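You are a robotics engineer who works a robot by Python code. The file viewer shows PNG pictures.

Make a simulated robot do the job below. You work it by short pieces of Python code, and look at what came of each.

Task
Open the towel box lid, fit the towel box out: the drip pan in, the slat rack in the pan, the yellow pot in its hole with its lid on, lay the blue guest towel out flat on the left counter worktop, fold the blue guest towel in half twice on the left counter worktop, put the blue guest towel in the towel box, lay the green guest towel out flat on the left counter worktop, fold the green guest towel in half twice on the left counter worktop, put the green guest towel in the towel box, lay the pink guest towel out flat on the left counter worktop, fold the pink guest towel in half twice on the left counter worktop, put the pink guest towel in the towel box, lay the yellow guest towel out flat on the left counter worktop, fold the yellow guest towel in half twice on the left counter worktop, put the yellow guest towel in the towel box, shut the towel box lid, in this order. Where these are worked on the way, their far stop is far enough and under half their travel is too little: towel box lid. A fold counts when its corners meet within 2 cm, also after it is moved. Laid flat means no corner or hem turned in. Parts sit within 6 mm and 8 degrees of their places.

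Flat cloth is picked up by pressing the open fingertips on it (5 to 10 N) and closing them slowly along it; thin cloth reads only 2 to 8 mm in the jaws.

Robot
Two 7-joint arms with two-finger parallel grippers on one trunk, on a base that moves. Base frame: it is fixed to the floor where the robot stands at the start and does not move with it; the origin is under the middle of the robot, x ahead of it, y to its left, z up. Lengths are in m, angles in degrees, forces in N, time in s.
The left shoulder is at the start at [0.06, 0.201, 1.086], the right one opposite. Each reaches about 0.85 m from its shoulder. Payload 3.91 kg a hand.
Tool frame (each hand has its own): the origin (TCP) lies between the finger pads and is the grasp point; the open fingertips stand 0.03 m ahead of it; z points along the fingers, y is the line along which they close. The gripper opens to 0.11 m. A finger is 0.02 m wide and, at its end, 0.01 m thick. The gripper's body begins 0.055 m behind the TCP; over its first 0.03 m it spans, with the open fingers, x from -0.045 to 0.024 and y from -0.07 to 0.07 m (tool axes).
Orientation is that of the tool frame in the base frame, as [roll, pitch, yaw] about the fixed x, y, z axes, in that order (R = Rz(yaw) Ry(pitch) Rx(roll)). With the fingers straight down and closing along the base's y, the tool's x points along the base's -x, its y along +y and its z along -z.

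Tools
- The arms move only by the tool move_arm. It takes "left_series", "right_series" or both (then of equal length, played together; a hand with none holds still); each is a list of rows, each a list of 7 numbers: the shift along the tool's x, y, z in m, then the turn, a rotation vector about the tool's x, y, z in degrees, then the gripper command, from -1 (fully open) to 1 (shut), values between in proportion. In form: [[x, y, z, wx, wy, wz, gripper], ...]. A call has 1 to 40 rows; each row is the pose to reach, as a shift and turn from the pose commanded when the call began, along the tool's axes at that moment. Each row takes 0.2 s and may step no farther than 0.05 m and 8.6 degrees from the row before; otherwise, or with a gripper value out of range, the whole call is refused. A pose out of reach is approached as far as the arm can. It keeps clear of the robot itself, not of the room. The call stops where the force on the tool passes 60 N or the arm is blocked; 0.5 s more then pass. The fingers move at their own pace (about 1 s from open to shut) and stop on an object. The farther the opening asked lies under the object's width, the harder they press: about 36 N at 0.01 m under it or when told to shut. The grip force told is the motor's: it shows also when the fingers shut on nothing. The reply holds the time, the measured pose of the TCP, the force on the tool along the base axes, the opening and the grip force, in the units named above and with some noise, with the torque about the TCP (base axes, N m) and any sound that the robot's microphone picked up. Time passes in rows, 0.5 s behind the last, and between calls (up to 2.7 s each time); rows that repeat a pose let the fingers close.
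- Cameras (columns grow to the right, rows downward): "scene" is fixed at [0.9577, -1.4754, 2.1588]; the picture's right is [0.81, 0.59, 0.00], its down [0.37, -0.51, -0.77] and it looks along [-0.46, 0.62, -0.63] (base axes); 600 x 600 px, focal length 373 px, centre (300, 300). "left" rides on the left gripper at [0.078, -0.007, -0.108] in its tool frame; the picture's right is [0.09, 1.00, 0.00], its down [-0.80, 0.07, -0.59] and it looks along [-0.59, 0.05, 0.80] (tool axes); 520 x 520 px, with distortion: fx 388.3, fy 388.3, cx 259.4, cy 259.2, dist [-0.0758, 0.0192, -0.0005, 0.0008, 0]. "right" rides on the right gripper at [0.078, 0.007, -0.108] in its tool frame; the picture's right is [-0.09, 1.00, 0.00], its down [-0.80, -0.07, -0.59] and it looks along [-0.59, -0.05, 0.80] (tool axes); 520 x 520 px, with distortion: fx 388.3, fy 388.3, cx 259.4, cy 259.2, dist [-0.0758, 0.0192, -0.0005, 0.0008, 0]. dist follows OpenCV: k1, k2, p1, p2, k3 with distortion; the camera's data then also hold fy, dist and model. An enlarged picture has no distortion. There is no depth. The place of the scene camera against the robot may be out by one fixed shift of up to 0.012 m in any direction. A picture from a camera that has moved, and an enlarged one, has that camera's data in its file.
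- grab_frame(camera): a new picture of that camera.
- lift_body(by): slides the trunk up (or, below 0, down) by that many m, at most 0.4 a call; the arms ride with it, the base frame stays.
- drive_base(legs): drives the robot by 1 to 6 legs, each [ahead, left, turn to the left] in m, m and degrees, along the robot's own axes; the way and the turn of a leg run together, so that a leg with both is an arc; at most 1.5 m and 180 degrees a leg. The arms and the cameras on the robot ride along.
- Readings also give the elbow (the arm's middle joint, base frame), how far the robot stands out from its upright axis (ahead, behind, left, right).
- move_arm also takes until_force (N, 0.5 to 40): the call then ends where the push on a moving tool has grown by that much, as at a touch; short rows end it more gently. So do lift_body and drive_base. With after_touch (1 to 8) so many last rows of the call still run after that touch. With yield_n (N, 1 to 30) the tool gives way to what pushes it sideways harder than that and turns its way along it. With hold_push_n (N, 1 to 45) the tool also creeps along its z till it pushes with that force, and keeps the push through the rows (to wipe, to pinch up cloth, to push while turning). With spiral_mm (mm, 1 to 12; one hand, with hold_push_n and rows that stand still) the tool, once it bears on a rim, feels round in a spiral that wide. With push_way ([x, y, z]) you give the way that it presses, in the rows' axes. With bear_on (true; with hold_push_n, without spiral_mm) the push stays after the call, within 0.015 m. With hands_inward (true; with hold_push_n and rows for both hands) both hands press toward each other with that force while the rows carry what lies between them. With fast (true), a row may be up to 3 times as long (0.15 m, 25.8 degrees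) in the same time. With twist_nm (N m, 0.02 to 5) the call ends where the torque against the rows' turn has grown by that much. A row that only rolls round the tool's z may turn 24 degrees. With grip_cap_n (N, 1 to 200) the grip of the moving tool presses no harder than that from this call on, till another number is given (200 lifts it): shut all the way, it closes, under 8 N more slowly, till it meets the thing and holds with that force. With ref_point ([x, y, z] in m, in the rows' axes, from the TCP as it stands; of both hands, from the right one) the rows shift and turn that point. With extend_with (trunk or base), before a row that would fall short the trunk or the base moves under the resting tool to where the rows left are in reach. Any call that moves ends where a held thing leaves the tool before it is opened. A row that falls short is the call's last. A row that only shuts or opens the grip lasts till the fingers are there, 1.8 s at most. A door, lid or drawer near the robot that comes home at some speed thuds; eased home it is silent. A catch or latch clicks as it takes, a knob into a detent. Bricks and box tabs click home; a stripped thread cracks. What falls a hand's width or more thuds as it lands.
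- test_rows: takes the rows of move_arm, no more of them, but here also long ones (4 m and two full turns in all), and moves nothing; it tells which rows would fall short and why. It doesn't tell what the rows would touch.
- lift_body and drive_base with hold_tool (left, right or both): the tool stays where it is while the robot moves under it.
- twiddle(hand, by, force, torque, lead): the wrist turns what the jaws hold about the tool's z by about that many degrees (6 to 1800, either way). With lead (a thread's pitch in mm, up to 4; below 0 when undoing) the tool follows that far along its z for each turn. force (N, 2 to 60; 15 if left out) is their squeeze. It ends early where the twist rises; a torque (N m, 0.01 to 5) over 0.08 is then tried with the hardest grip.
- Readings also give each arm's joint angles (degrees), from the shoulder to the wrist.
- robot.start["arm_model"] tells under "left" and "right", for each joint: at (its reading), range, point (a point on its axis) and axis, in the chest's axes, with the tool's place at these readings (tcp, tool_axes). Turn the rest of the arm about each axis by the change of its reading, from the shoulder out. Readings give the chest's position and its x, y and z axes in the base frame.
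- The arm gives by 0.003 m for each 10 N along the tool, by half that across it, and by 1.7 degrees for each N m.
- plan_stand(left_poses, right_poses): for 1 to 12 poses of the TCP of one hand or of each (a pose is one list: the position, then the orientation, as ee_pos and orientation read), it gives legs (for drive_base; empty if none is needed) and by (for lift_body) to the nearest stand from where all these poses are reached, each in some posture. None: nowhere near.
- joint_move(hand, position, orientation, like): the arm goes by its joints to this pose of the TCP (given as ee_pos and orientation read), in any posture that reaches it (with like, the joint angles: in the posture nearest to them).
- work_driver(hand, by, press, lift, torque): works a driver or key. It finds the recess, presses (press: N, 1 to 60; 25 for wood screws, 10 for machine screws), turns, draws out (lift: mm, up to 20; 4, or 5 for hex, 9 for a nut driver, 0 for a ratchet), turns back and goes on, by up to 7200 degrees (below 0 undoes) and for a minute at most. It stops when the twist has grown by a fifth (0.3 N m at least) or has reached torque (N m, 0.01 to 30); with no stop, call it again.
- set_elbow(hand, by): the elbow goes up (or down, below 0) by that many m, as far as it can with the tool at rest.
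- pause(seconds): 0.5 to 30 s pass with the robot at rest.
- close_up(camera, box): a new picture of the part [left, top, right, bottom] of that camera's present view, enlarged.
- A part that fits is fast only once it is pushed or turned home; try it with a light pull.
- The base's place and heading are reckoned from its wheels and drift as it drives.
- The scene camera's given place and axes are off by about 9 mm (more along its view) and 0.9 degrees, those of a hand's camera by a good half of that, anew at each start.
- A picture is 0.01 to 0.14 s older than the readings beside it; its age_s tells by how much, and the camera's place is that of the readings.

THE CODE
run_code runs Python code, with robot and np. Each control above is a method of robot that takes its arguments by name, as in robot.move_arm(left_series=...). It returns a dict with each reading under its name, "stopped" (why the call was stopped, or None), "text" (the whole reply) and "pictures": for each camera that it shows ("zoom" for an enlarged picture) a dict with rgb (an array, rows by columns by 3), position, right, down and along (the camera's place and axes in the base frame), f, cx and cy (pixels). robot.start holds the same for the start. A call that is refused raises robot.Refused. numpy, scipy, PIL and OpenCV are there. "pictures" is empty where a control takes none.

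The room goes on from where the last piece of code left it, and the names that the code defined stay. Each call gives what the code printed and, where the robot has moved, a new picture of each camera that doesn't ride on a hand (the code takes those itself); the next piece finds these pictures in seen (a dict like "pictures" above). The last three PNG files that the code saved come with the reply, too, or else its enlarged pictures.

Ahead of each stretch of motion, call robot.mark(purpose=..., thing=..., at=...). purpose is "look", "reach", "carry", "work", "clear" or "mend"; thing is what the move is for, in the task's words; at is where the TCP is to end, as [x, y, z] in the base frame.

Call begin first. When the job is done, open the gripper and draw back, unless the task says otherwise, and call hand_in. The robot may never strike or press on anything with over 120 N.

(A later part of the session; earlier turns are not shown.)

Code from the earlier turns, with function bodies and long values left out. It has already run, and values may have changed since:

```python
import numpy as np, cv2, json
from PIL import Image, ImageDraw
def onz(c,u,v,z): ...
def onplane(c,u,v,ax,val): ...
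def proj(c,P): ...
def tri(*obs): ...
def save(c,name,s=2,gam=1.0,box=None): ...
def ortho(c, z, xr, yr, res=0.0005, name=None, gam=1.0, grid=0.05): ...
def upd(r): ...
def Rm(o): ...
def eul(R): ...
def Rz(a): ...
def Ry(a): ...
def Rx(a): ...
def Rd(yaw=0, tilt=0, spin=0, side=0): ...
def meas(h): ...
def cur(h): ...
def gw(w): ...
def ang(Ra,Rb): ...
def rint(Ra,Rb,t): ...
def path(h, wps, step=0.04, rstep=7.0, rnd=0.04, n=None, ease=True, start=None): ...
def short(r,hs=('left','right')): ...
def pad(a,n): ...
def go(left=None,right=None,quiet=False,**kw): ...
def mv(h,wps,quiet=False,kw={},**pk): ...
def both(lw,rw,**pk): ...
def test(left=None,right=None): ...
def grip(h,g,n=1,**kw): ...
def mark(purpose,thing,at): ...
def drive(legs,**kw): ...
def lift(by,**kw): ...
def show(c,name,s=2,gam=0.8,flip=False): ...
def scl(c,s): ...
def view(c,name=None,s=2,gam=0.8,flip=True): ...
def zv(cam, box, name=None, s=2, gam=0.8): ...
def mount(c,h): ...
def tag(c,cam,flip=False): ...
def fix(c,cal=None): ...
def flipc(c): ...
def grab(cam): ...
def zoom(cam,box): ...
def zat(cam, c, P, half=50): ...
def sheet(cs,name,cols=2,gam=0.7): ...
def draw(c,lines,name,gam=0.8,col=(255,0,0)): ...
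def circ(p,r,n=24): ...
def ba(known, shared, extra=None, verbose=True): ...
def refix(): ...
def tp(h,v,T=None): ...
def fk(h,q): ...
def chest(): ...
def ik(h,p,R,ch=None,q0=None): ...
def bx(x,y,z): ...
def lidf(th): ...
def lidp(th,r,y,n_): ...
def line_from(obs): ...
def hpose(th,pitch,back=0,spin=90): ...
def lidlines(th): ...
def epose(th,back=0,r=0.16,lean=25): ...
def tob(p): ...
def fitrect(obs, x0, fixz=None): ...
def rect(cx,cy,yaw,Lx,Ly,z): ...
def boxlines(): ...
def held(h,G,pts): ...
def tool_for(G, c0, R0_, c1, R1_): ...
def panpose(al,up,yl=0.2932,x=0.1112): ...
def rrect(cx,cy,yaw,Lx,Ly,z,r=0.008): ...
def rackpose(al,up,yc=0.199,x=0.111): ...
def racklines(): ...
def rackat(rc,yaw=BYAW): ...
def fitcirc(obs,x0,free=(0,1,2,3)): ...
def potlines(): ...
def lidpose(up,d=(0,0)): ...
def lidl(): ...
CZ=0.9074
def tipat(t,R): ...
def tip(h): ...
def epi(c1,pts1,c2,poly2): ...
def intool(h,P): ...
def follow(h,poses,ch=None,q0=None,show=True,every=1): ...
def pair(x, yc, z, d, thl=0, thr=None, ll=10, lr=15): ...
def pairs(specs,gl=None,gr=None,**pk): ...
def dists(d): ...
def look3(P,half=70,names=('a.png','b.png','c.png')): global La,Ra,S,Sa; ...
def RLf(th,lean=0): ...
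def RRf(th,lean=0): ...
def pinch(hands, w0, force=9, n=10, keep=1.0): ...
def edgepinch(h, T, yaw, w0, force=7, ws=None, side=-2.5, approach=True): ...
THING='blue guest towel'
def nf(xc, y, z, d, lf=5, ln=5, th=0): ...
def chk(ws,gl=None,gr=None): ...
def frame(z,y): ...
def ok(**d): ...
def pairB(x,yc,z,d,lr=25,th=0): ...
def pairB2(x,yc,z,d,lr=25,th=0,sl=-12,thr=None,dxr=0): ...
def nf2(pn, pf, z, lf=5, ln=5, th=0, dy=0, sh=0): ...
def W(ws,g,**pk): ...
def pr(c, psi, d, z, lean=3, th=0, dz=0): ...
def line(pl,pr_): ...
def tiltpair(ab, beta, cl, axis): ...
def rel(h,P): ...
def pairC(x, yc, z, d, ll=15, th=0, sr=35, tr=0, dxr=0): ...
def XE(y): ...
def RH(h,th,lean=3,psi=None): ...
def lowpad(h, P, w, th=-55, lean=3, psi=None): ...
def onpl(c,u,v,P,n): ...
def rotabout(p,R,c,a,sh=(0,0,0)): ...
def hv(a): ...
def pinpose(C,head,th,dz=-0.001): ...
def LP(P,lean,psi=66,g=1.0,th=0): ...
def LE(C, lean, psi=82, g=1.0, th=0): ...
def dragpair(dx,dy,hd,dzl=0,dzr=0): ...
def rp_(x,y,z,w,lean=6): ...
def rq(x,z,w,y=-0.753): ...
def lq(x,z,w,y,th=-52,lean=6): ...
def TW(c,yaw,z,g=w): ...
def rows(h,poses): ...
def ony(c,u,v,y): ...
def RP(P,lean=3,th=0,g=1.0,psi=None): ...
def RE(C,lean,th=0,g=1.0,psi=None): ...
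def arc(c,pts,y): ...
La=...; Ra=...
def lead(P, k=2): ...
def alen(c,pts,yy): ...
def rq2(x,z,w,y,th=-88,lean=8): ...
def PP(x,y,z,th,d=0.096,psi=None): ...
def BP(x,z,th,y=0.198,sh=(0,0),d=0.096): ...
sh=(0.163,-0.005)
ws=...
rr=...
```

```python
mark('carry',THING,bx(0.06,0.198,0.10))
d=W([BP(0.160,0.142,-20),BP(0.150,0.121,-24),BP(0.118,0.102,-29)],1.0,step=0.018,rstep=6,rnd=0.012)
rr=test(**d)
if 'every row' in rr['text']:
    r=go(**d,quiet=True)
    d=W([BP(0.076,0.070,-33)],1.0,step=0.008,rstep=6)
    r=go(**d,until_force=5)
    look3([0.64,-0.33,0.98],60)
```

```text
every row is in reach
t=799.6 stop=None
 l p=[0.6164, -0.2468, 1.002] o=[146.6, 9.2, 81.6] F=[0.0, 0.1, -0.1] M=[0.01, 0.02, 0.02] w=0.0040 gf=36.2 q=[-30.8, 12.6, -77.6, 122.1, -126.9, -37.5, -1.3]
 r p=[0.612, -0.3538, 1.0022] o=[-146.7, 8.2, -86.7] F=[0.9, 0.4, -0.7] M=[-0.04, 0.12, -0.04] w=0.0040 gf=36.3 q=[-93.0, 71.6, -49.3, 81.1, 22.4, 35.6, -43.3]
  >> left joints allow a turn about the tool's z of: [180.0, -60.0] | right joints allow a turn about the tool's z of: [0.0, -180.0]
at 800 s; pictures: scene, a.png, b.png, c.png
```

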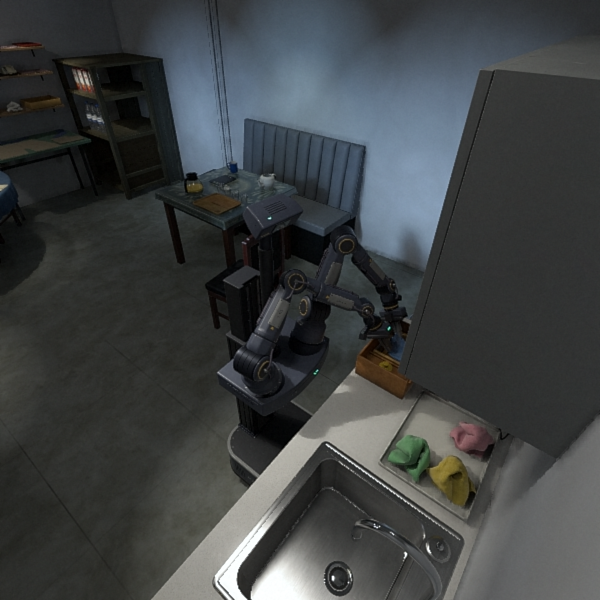

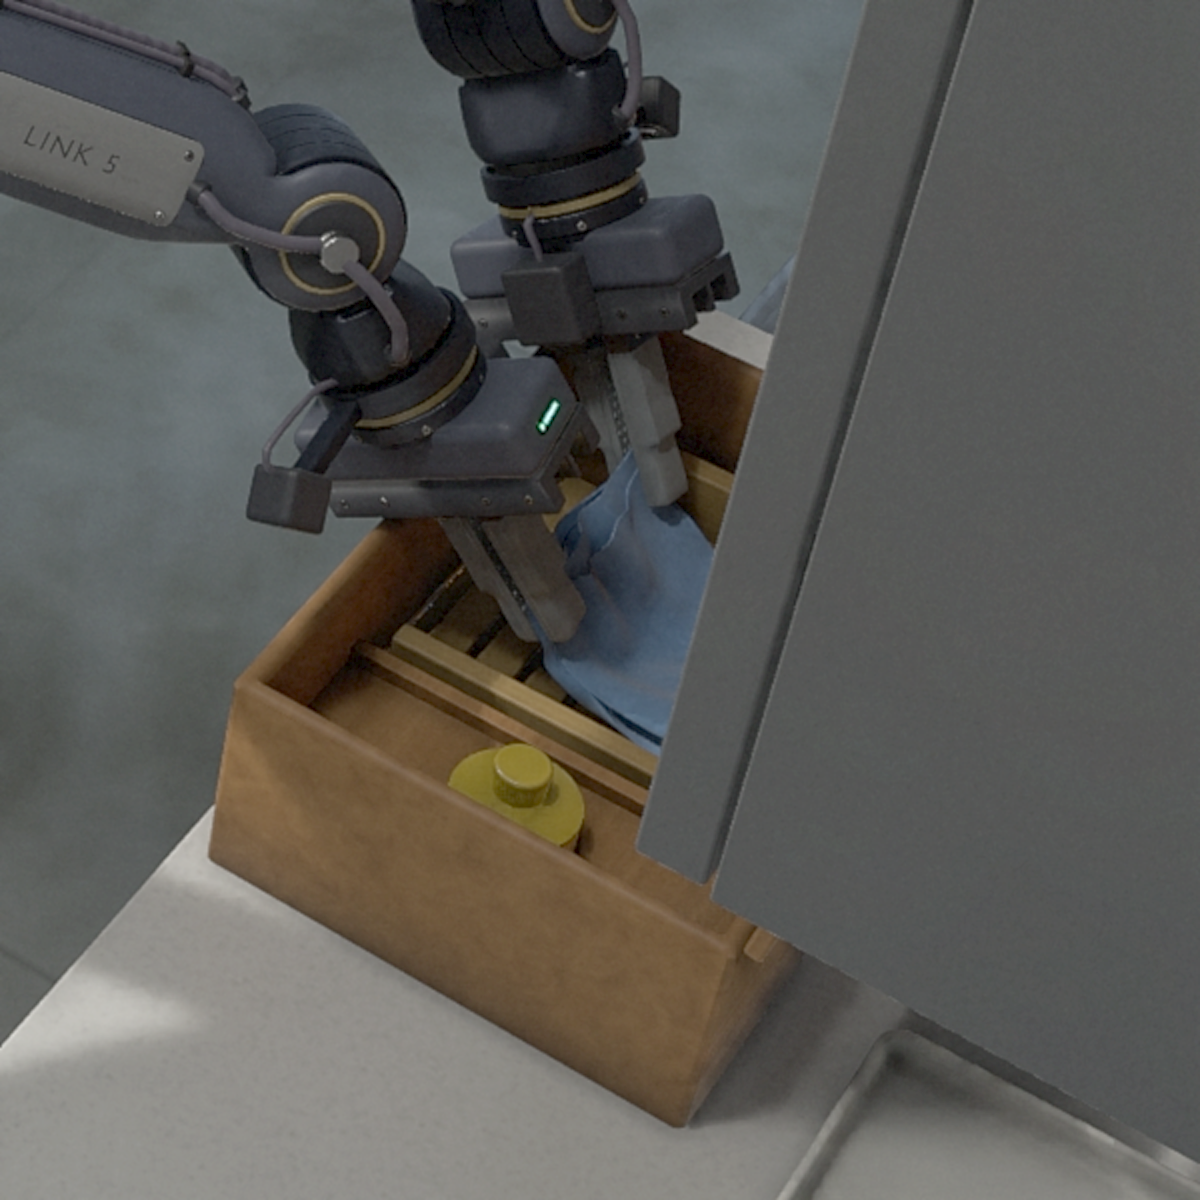

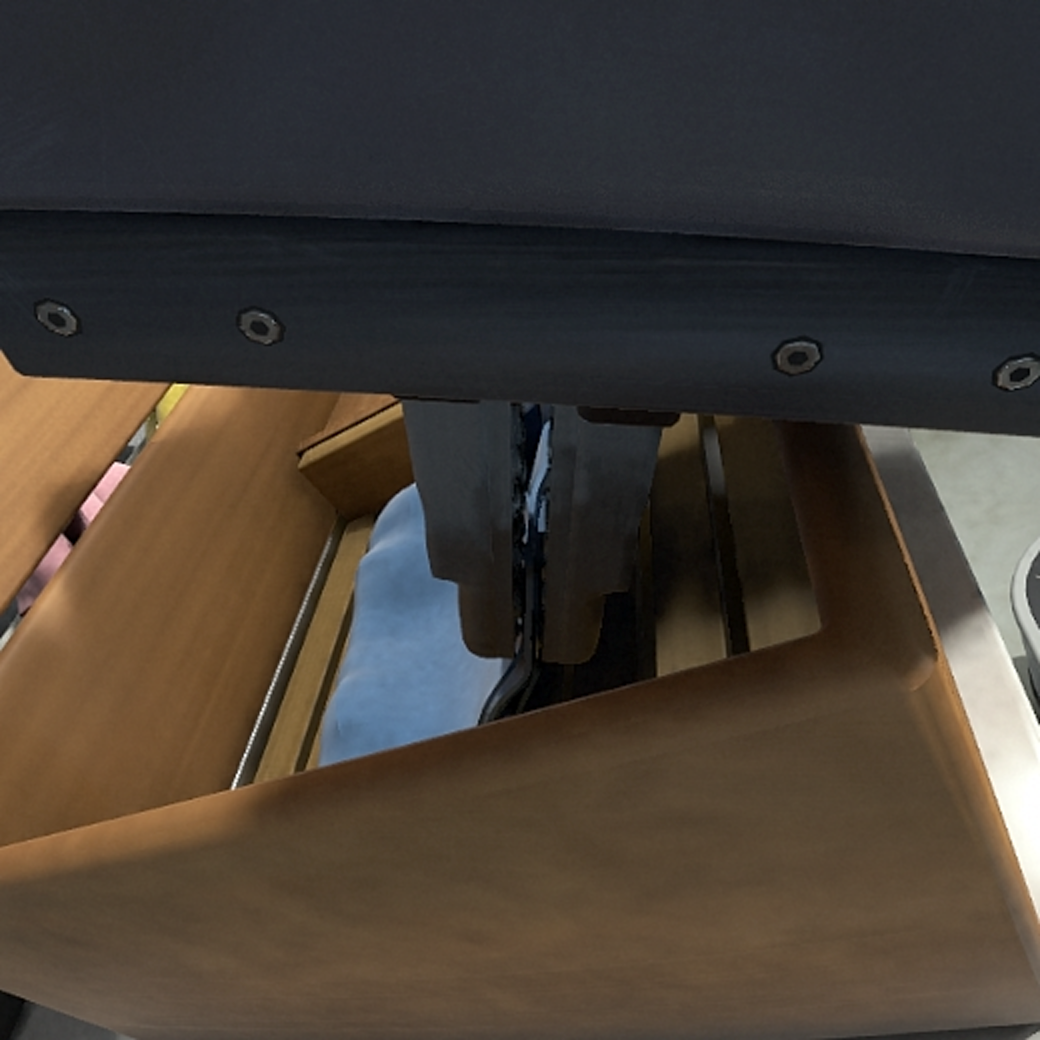

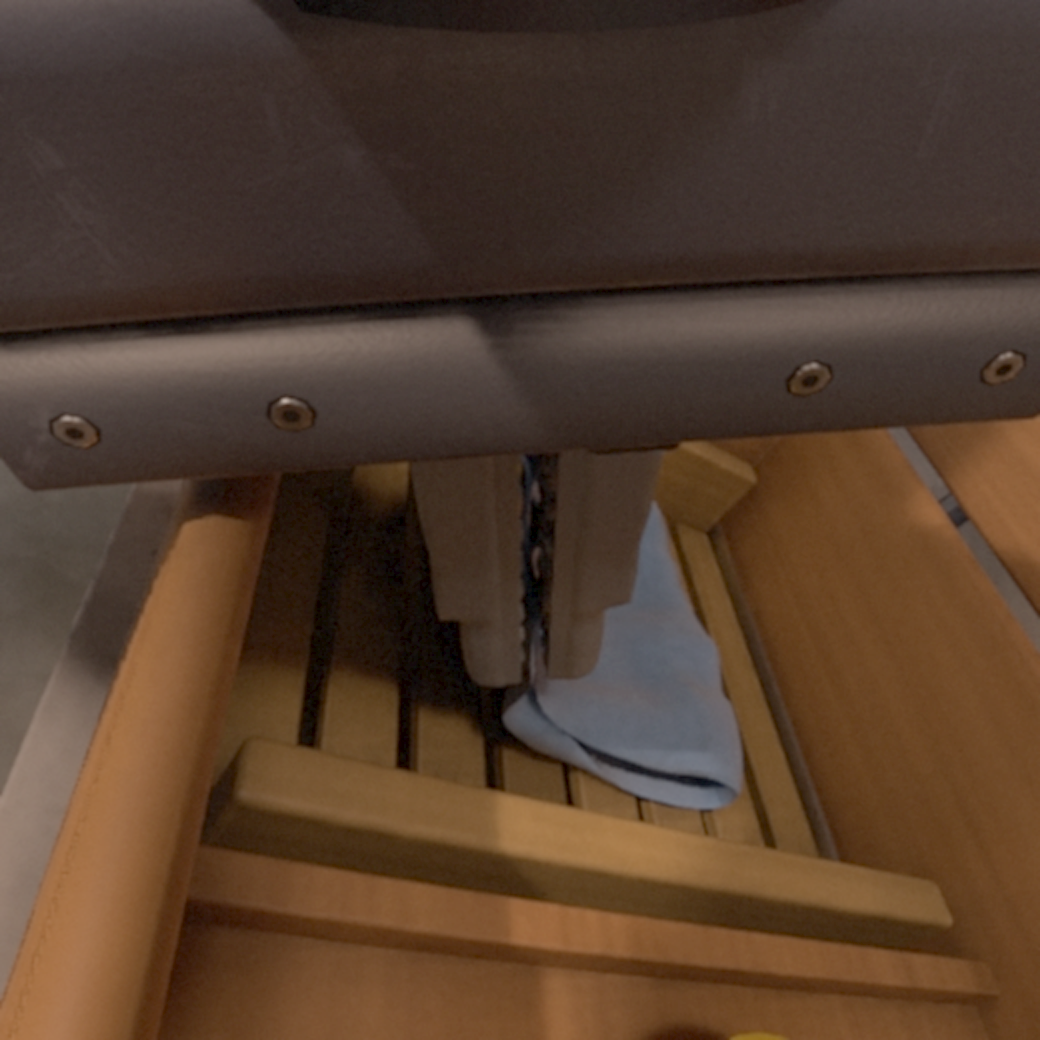

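```python
d=W([BP(0.066,0.064,-33)],1.0,step=0.006,rstep=6)
r=go(**d,until_force=5,quiet=True); print(r['stopped'])
mark('clear',THING,bx(0.03,0.198,0.19))
r=go(left=[cur('left')+(gw(0.022),)]*3,right=[cur('right')+(gw(0.022),)]*3)
d=W([BP(0.050,0.090,-31),BP(0.045,0.125,-26),BP(0.055,0.17,-15)],gw(0.022),step=0.012,rstep=5,rnd=0.01)
r=go(**d)
look3([0.64,-0.33,0.98],60)
```

```text
None
t=802.0 stop=None
 l p=[0.6117, -0.2464, 0.9987] o=[147.9, 8.8, 81.4] F=[12.0, -1.8, 14.1] M=[0.26, 0.84, -0.2] w=0.0194 gf=0.0 q=[-31.3, 12.6, -78.7, 122.4, -128.4, -37.6, -1.0]
 r p=[0.6064, -0.3542, 0.9979] o=[-147.3, 8.4, -87.0] F=[10.6, 0.7, 5.4] M=[-0.01, 0.57, -0.1] w=0.0205 gf=0.2 q=[-92.5, 70.4, -46.6, 81.8, 18.2, 34.8, -39.6]
  >> left joints allow a turn about the tool's z of: [180.0, -60.0] | right joints allow a turn about the tool's z of: [0.0, -180.0]
t=805.1 stop=None
 l p=[0.6035, -0.2458, 1.1059] o=[164.6, 10.8, 84.9] F=[-0.3, 0.3, -0.1] M=[-0.03, -0.06, 0.01] w=0.0220 gf=0.1 q=[-56.9, 27.1, -109.2, 104.3, -146.3, -70.6, 27.6]
 r p=[0.5993, -0.3529, 1.1051] o=[-164.9, 9.6, -89.7] F=[0.4, 0.5, -0.6] M=[-0.06, 0.06, -0.03] w=0.0220 gf=0.1 q=[-76.4, 57.1, -28.7, 63.9, 6.9, 63.5, -37.3]
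  >> left joints allow a turn about the tool's z of: [210.0, -20.0] | right joints allow a turn about the tool's z of: [130.0, -160.0]
at 805 s; pictures: scene, a.png, b.png, c.png
```

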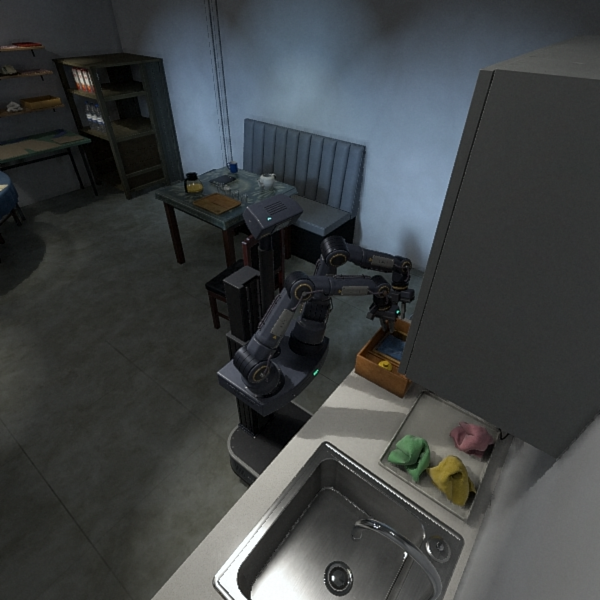

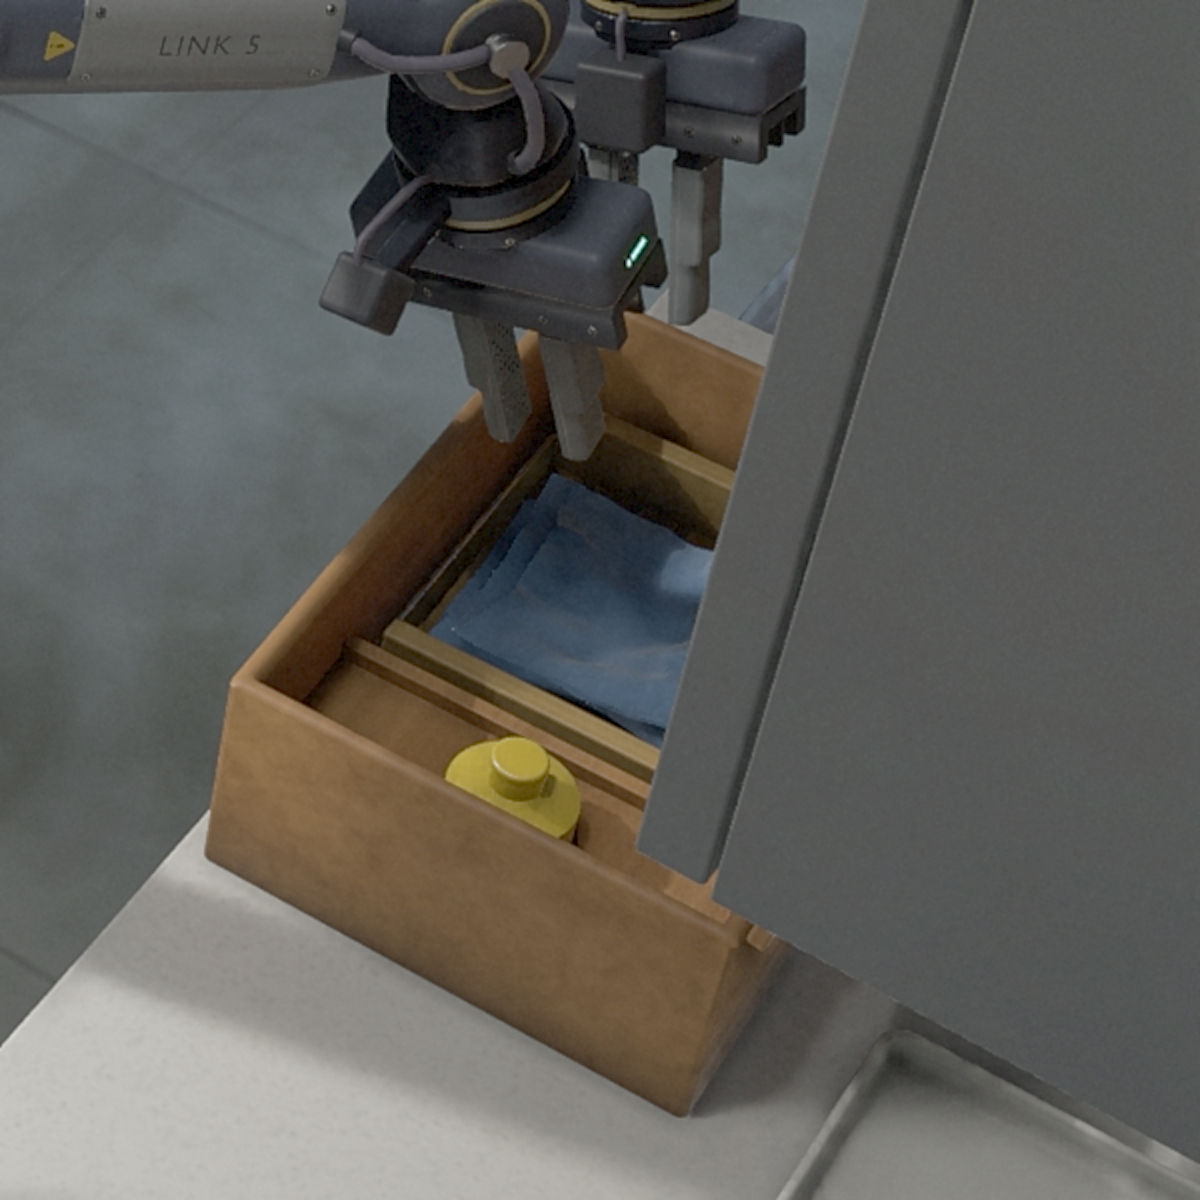

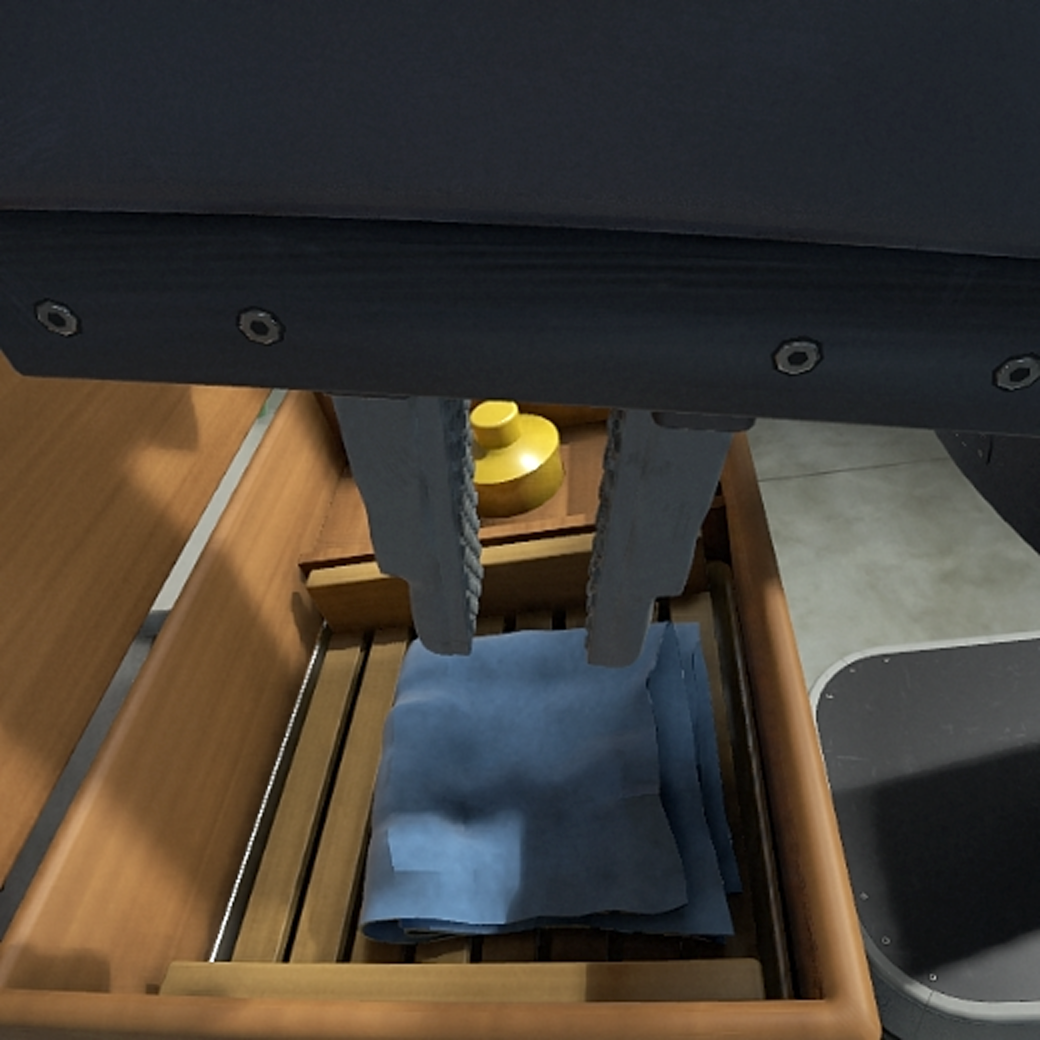

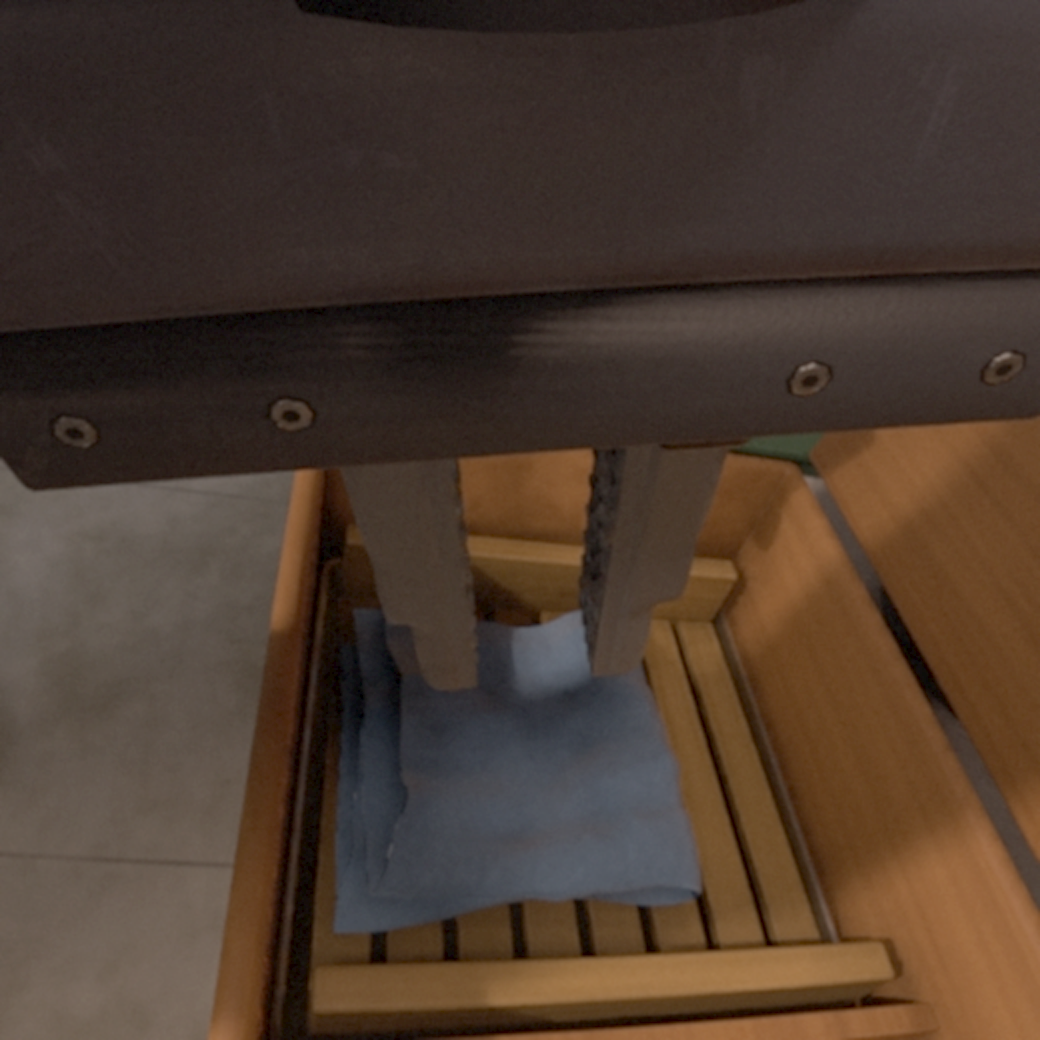

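```python
Z1=zv('left',(580,780,800,1000),'d.png',2,0.42)
Z2=zv('right',(290,560,490,760),'e.png',2,0.42)
Z3=zv('right',(280,790,480,990),'c.png',2,0.42)
```

```text
at 805 s; pictures: d.png, e.png, c.png
```

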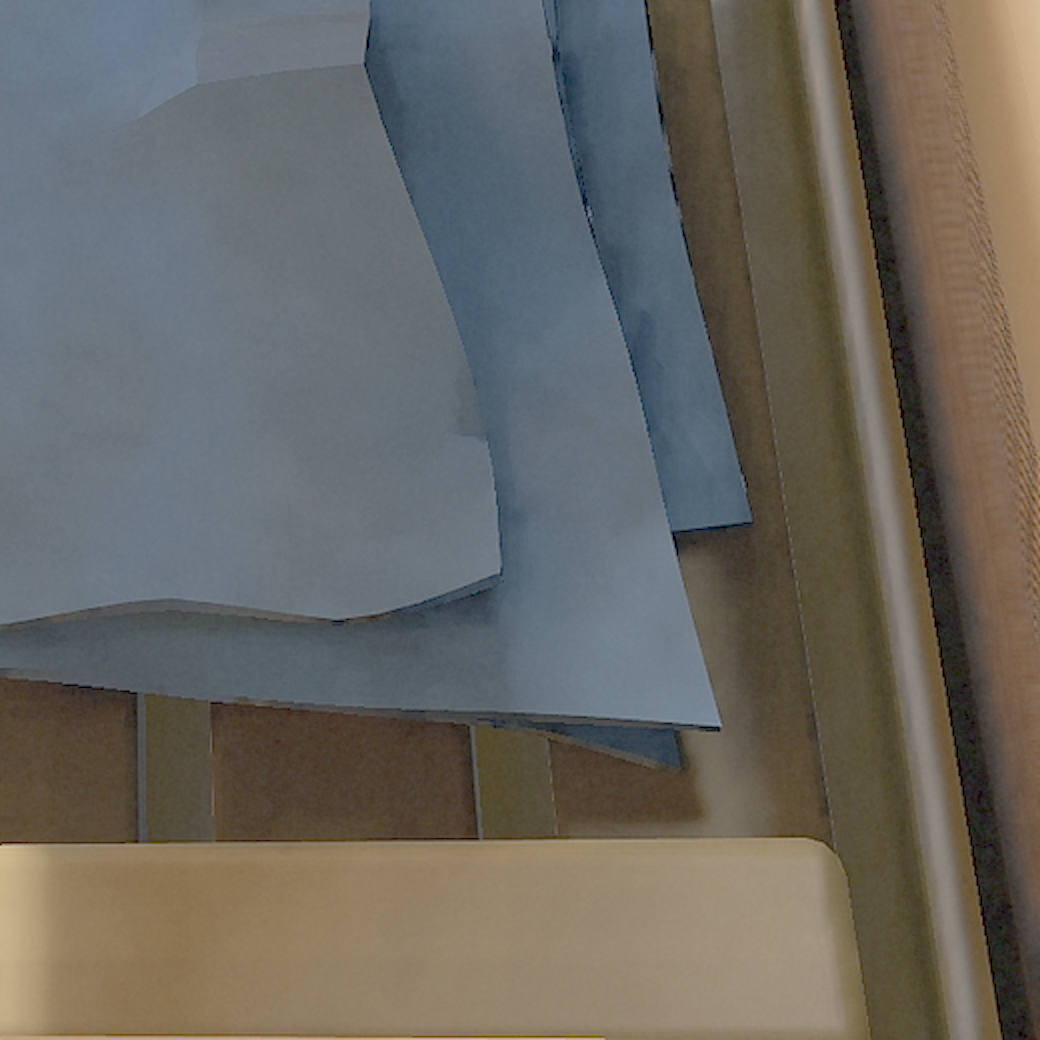

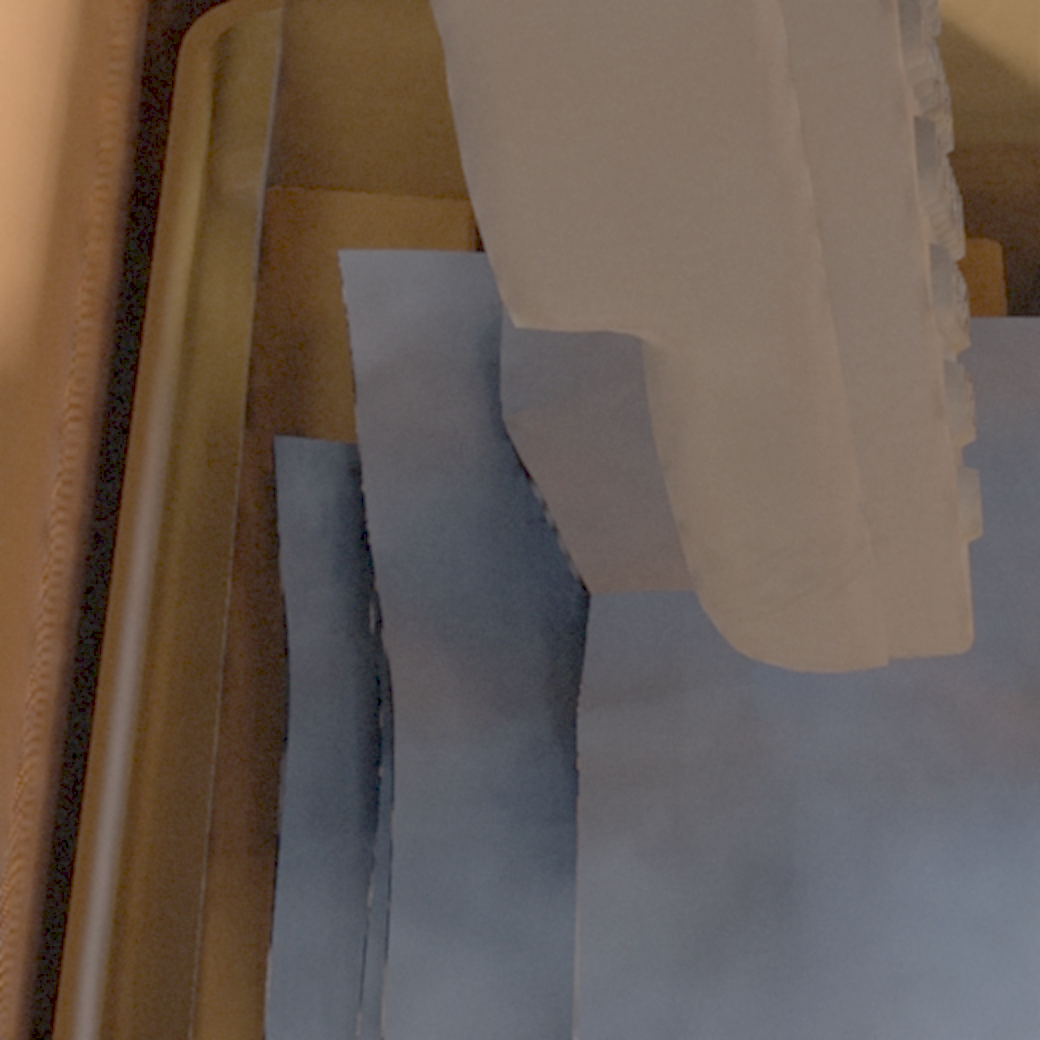

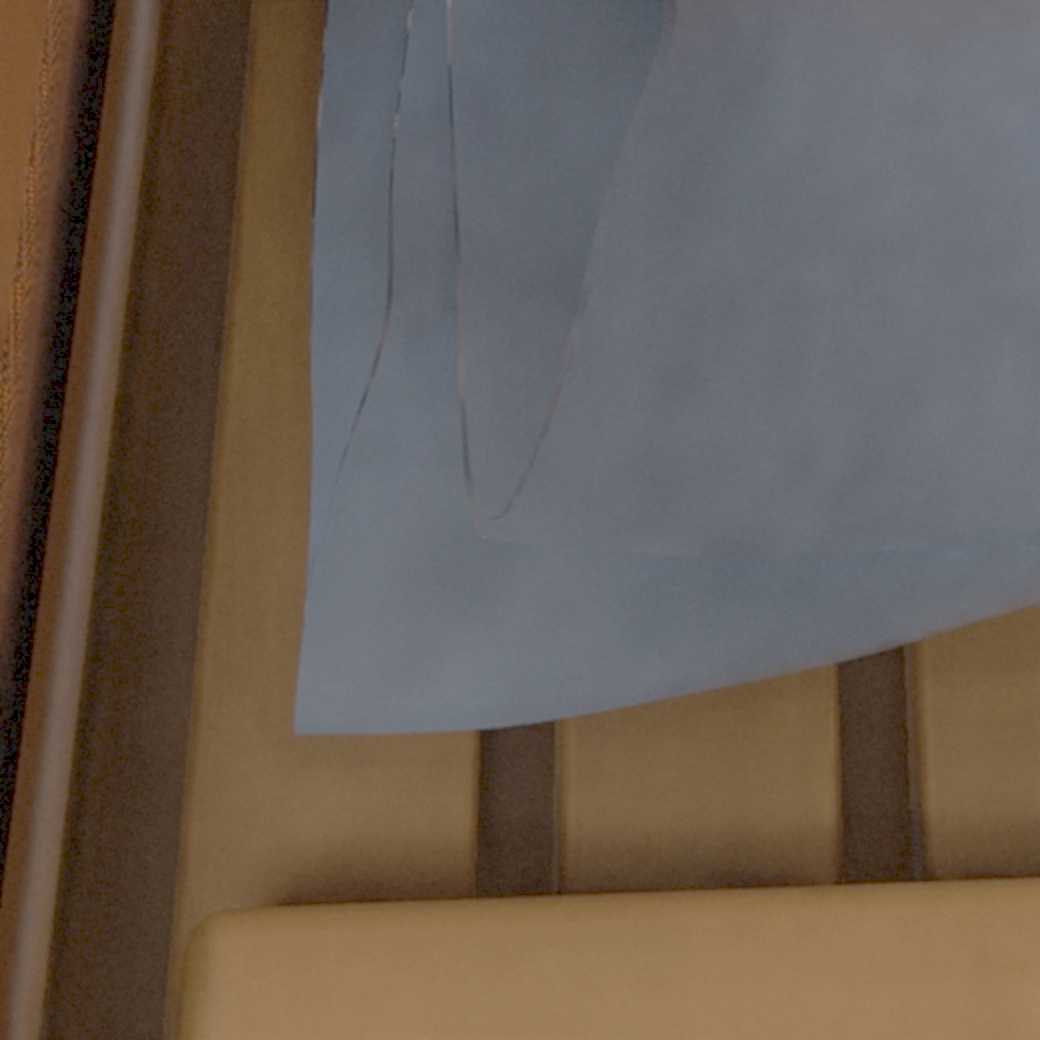

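```python
import itertools
B_,e=tri((Z1,720,727),(Z2,339,251)); D_,e2=tri((Z1,751,522),(Z2,274,435)); print(tob(B_),e,tob(D_),e2)
Ab,e=tri((Z1,366,63),(Z2,590,594)); print('A edge',tob(Ab),e)
A_=onz(Z1,501,576,B_[2]+0.002); C_=onz(Z1,683,770,D_[2]+0.002)
pts=dict(A=A_,B=B_,C=C_,D=D_)
for k,v in pts.items(): print(k,tob(v))
for a,b in itertools.combinations(pts,2): print(a,b,round(np.linalg.norm(pts[a]-pts[b])*1000,1))
F1=tri((Z3,485,538),(La,667,622));F2=tri((Z3,295,733),(La,699,623)); print(tob(F1[0]),F1[1],tob(F2[0]),F2[1],np.linalg.norm(F1[0]-F2[0]))
```

```text
[0.0232 0.2633 0.0419] [0.0002, 0.0002] [0.0196 0.2485 0.0368] [0.0002, 0.0002]
A edge [0.0425 0.2231 0.054 ] [0.0002, 0.0002]
A [0.0361 0.2546 0.0439]
B [0.0232 0.2633 0.0419]
C [0.0257 0.2648 0.0388]
D [0.0196 0.2485 0.0368]
A B 15.7
A C 15.4
A D 18.9
B C 4.3
B D 16.1
C D 17.5
[0.0359 0.1458 0.0463] [0.0006, 0.0006] [0.0248 0.1386 0.0352] [0.0006, 0.0006] 0.017316720410161975
at 805 s; pictures: none, as the robot has not moved
```

```python
mark('mend',THING,bx(0.075,0.236,0.07))
def LB(x,y,z,lean=3,th=0,g=1.0):
    R=RH('left',th,lean); return (tipat(bx(x,y,z),R),R,g)
def RB(x,y,z,lean=3,th=0,g=1.0):
    R=RH('right',th,lean); return (tipat(bx(x,y,z),R),R,g)
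lw=[LB(0.072,0.238,0.11,5,-3),LB(0.075,0.236,0.058,2,0)]
rw=[RB(0.07,0.10,0.19,12,-6,gw(0.05)),RB(0.075,0.07,0.20,14,0,gw(0.06))]
d=both(lw,rw,step=0.025,rnd=0.02)
rr=test(**d)
if 'every row' in rr['text']:
    r=go(**d,quiet=True)
    r=go(left=path('left',[LB(0.075,0.236,0.033,2,0)],step=0.003,ease=False),until_force=1.8)
    print(tob(tip('left')))
    look3([0.64,-0.33,0.98],60)
```

```text
every row is in reach
t=809.5 stop=stopped in row 9 (left hand): the force on the tool changed by as much as was asked; the commanded pose now lies on the row's line, as far along as the tool got
 l p=[0.6313, -0.2621, 0.9742] o=[-179.8, 2.0, 87.7] F=[-0.5, -0.3, 1.8] M=[0.01, -0.04, 0.03] w=0.0000 gf=25.8 q=[-34.6, 45.4, -82.6, 106.5, -142.4, -57.6, 31.6]
  >> left joints allow a turn about the tool's z of: [220.0, 0.0] | stopped in row 9 (left hand): the force on the tool changed by as much as was asked; the commanded pose now lies on the row's line, as far along as the tool got
[0.0756 0.2361 0.0368]
at 809 s; pictures: scene, a.png, b.png, c.png
```

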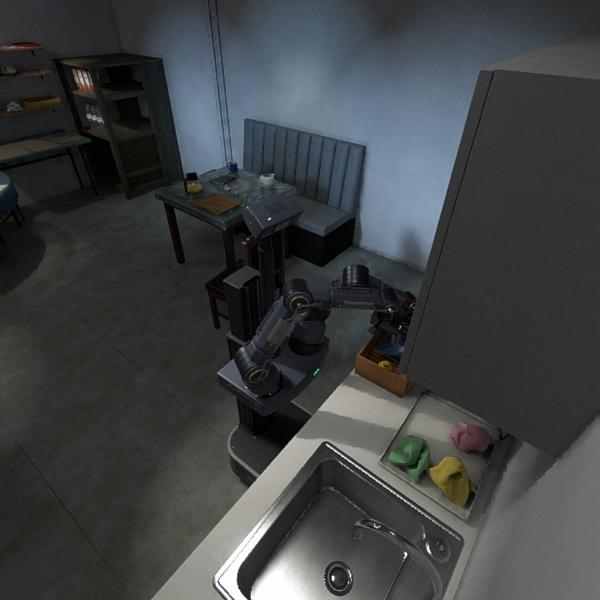

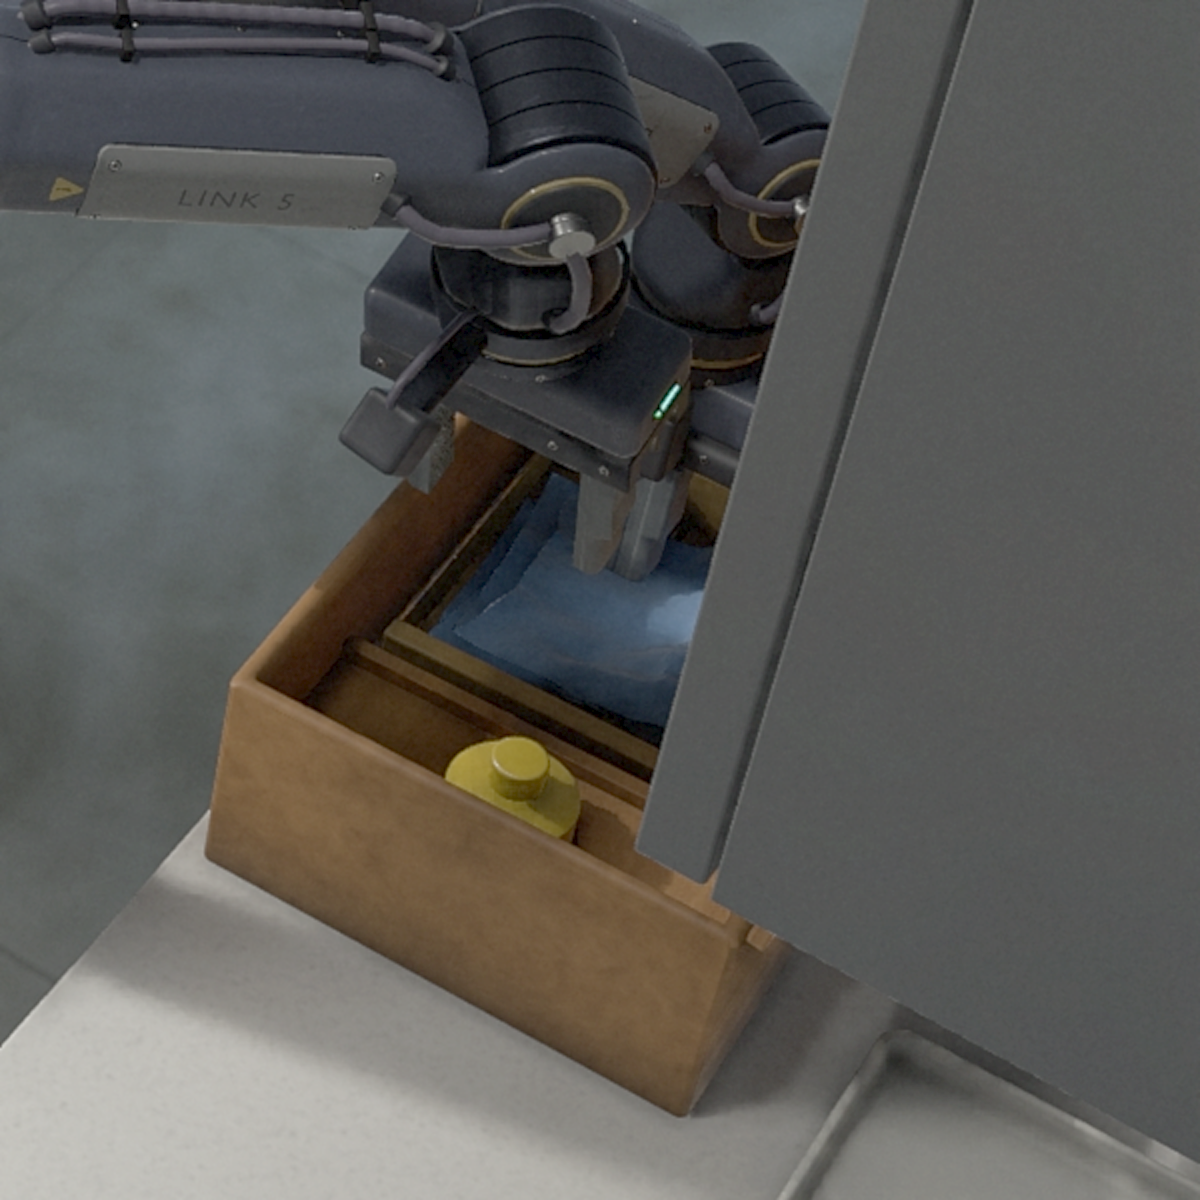

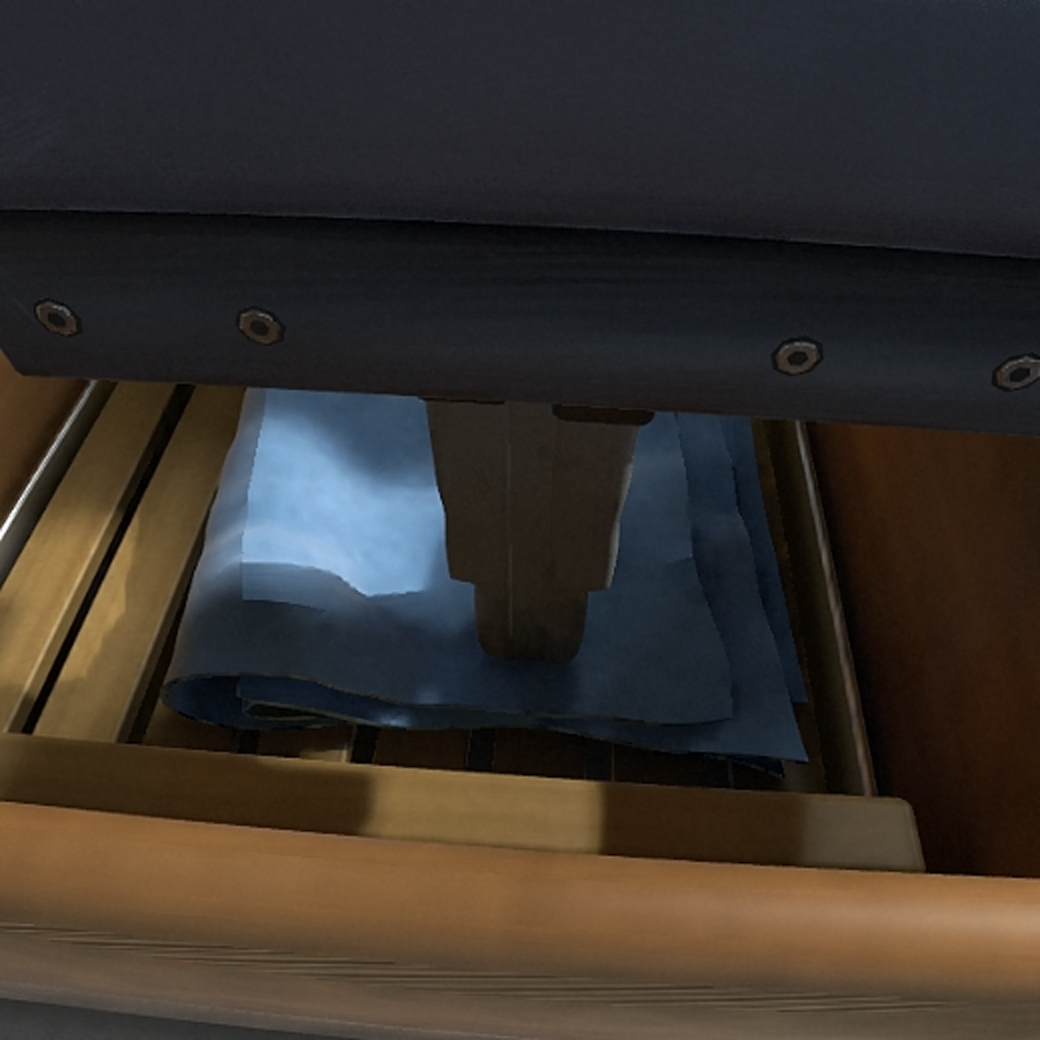

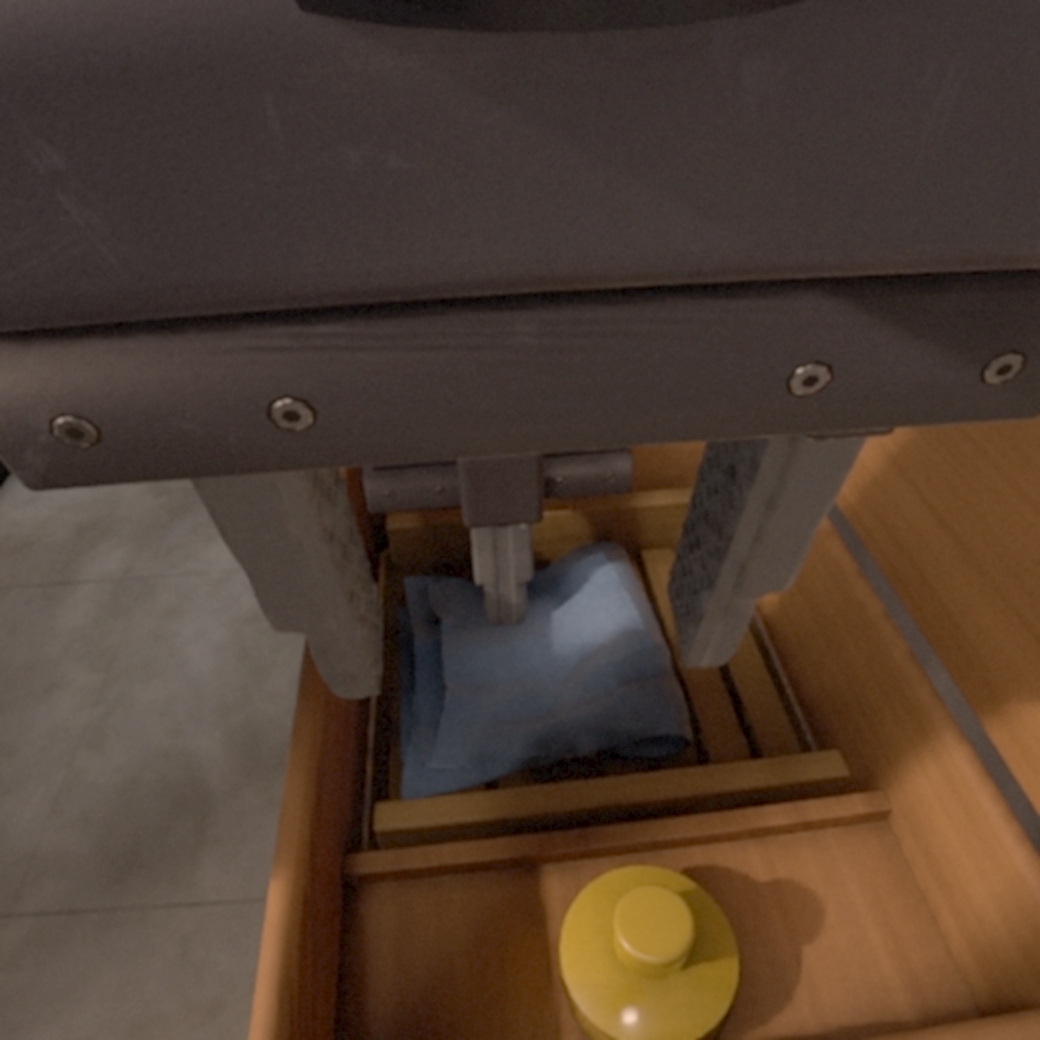

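```python
Z0=zv('left',(620,600,860,840),'d.png',2,0.4); Y0=zv('right',(370,520,570,720),None,2,0.4)
r=go(left=path('left',[LB(0.070,0.236,0.0368,2,0)],step=0.0025))
Z1=zv('left',(620,600,860,840),'e.png',2,0.4); Y1=zv('right',(370,520,570,720),None,2,0.4)
im=np.hstack([Y0['rgb'][::2,::2],Y1['rgb'][::2,::2]]); Image.fromarray((255*(im/255.)**0.4).astype(np.uint8)).save('c.png')
```

```text
t=810.4 stop=None
 l p=[0.6257, -0.2622, 0.9743] o=[-179.8, 2.0, 87.7] F=[0.2, 0.1, 1.3] M=[0.0, -0.08, 0.01] w=0.0000 gf=25.9 q=[-35.3, 44.9, -83.3, 107.7, -142.6, -57.1, 31.2]
  >> left joints allow a turn about the tool's z of: [220.0, 0.0]
at 810 s; pictures: scene, d.png, e.png, c.png
```

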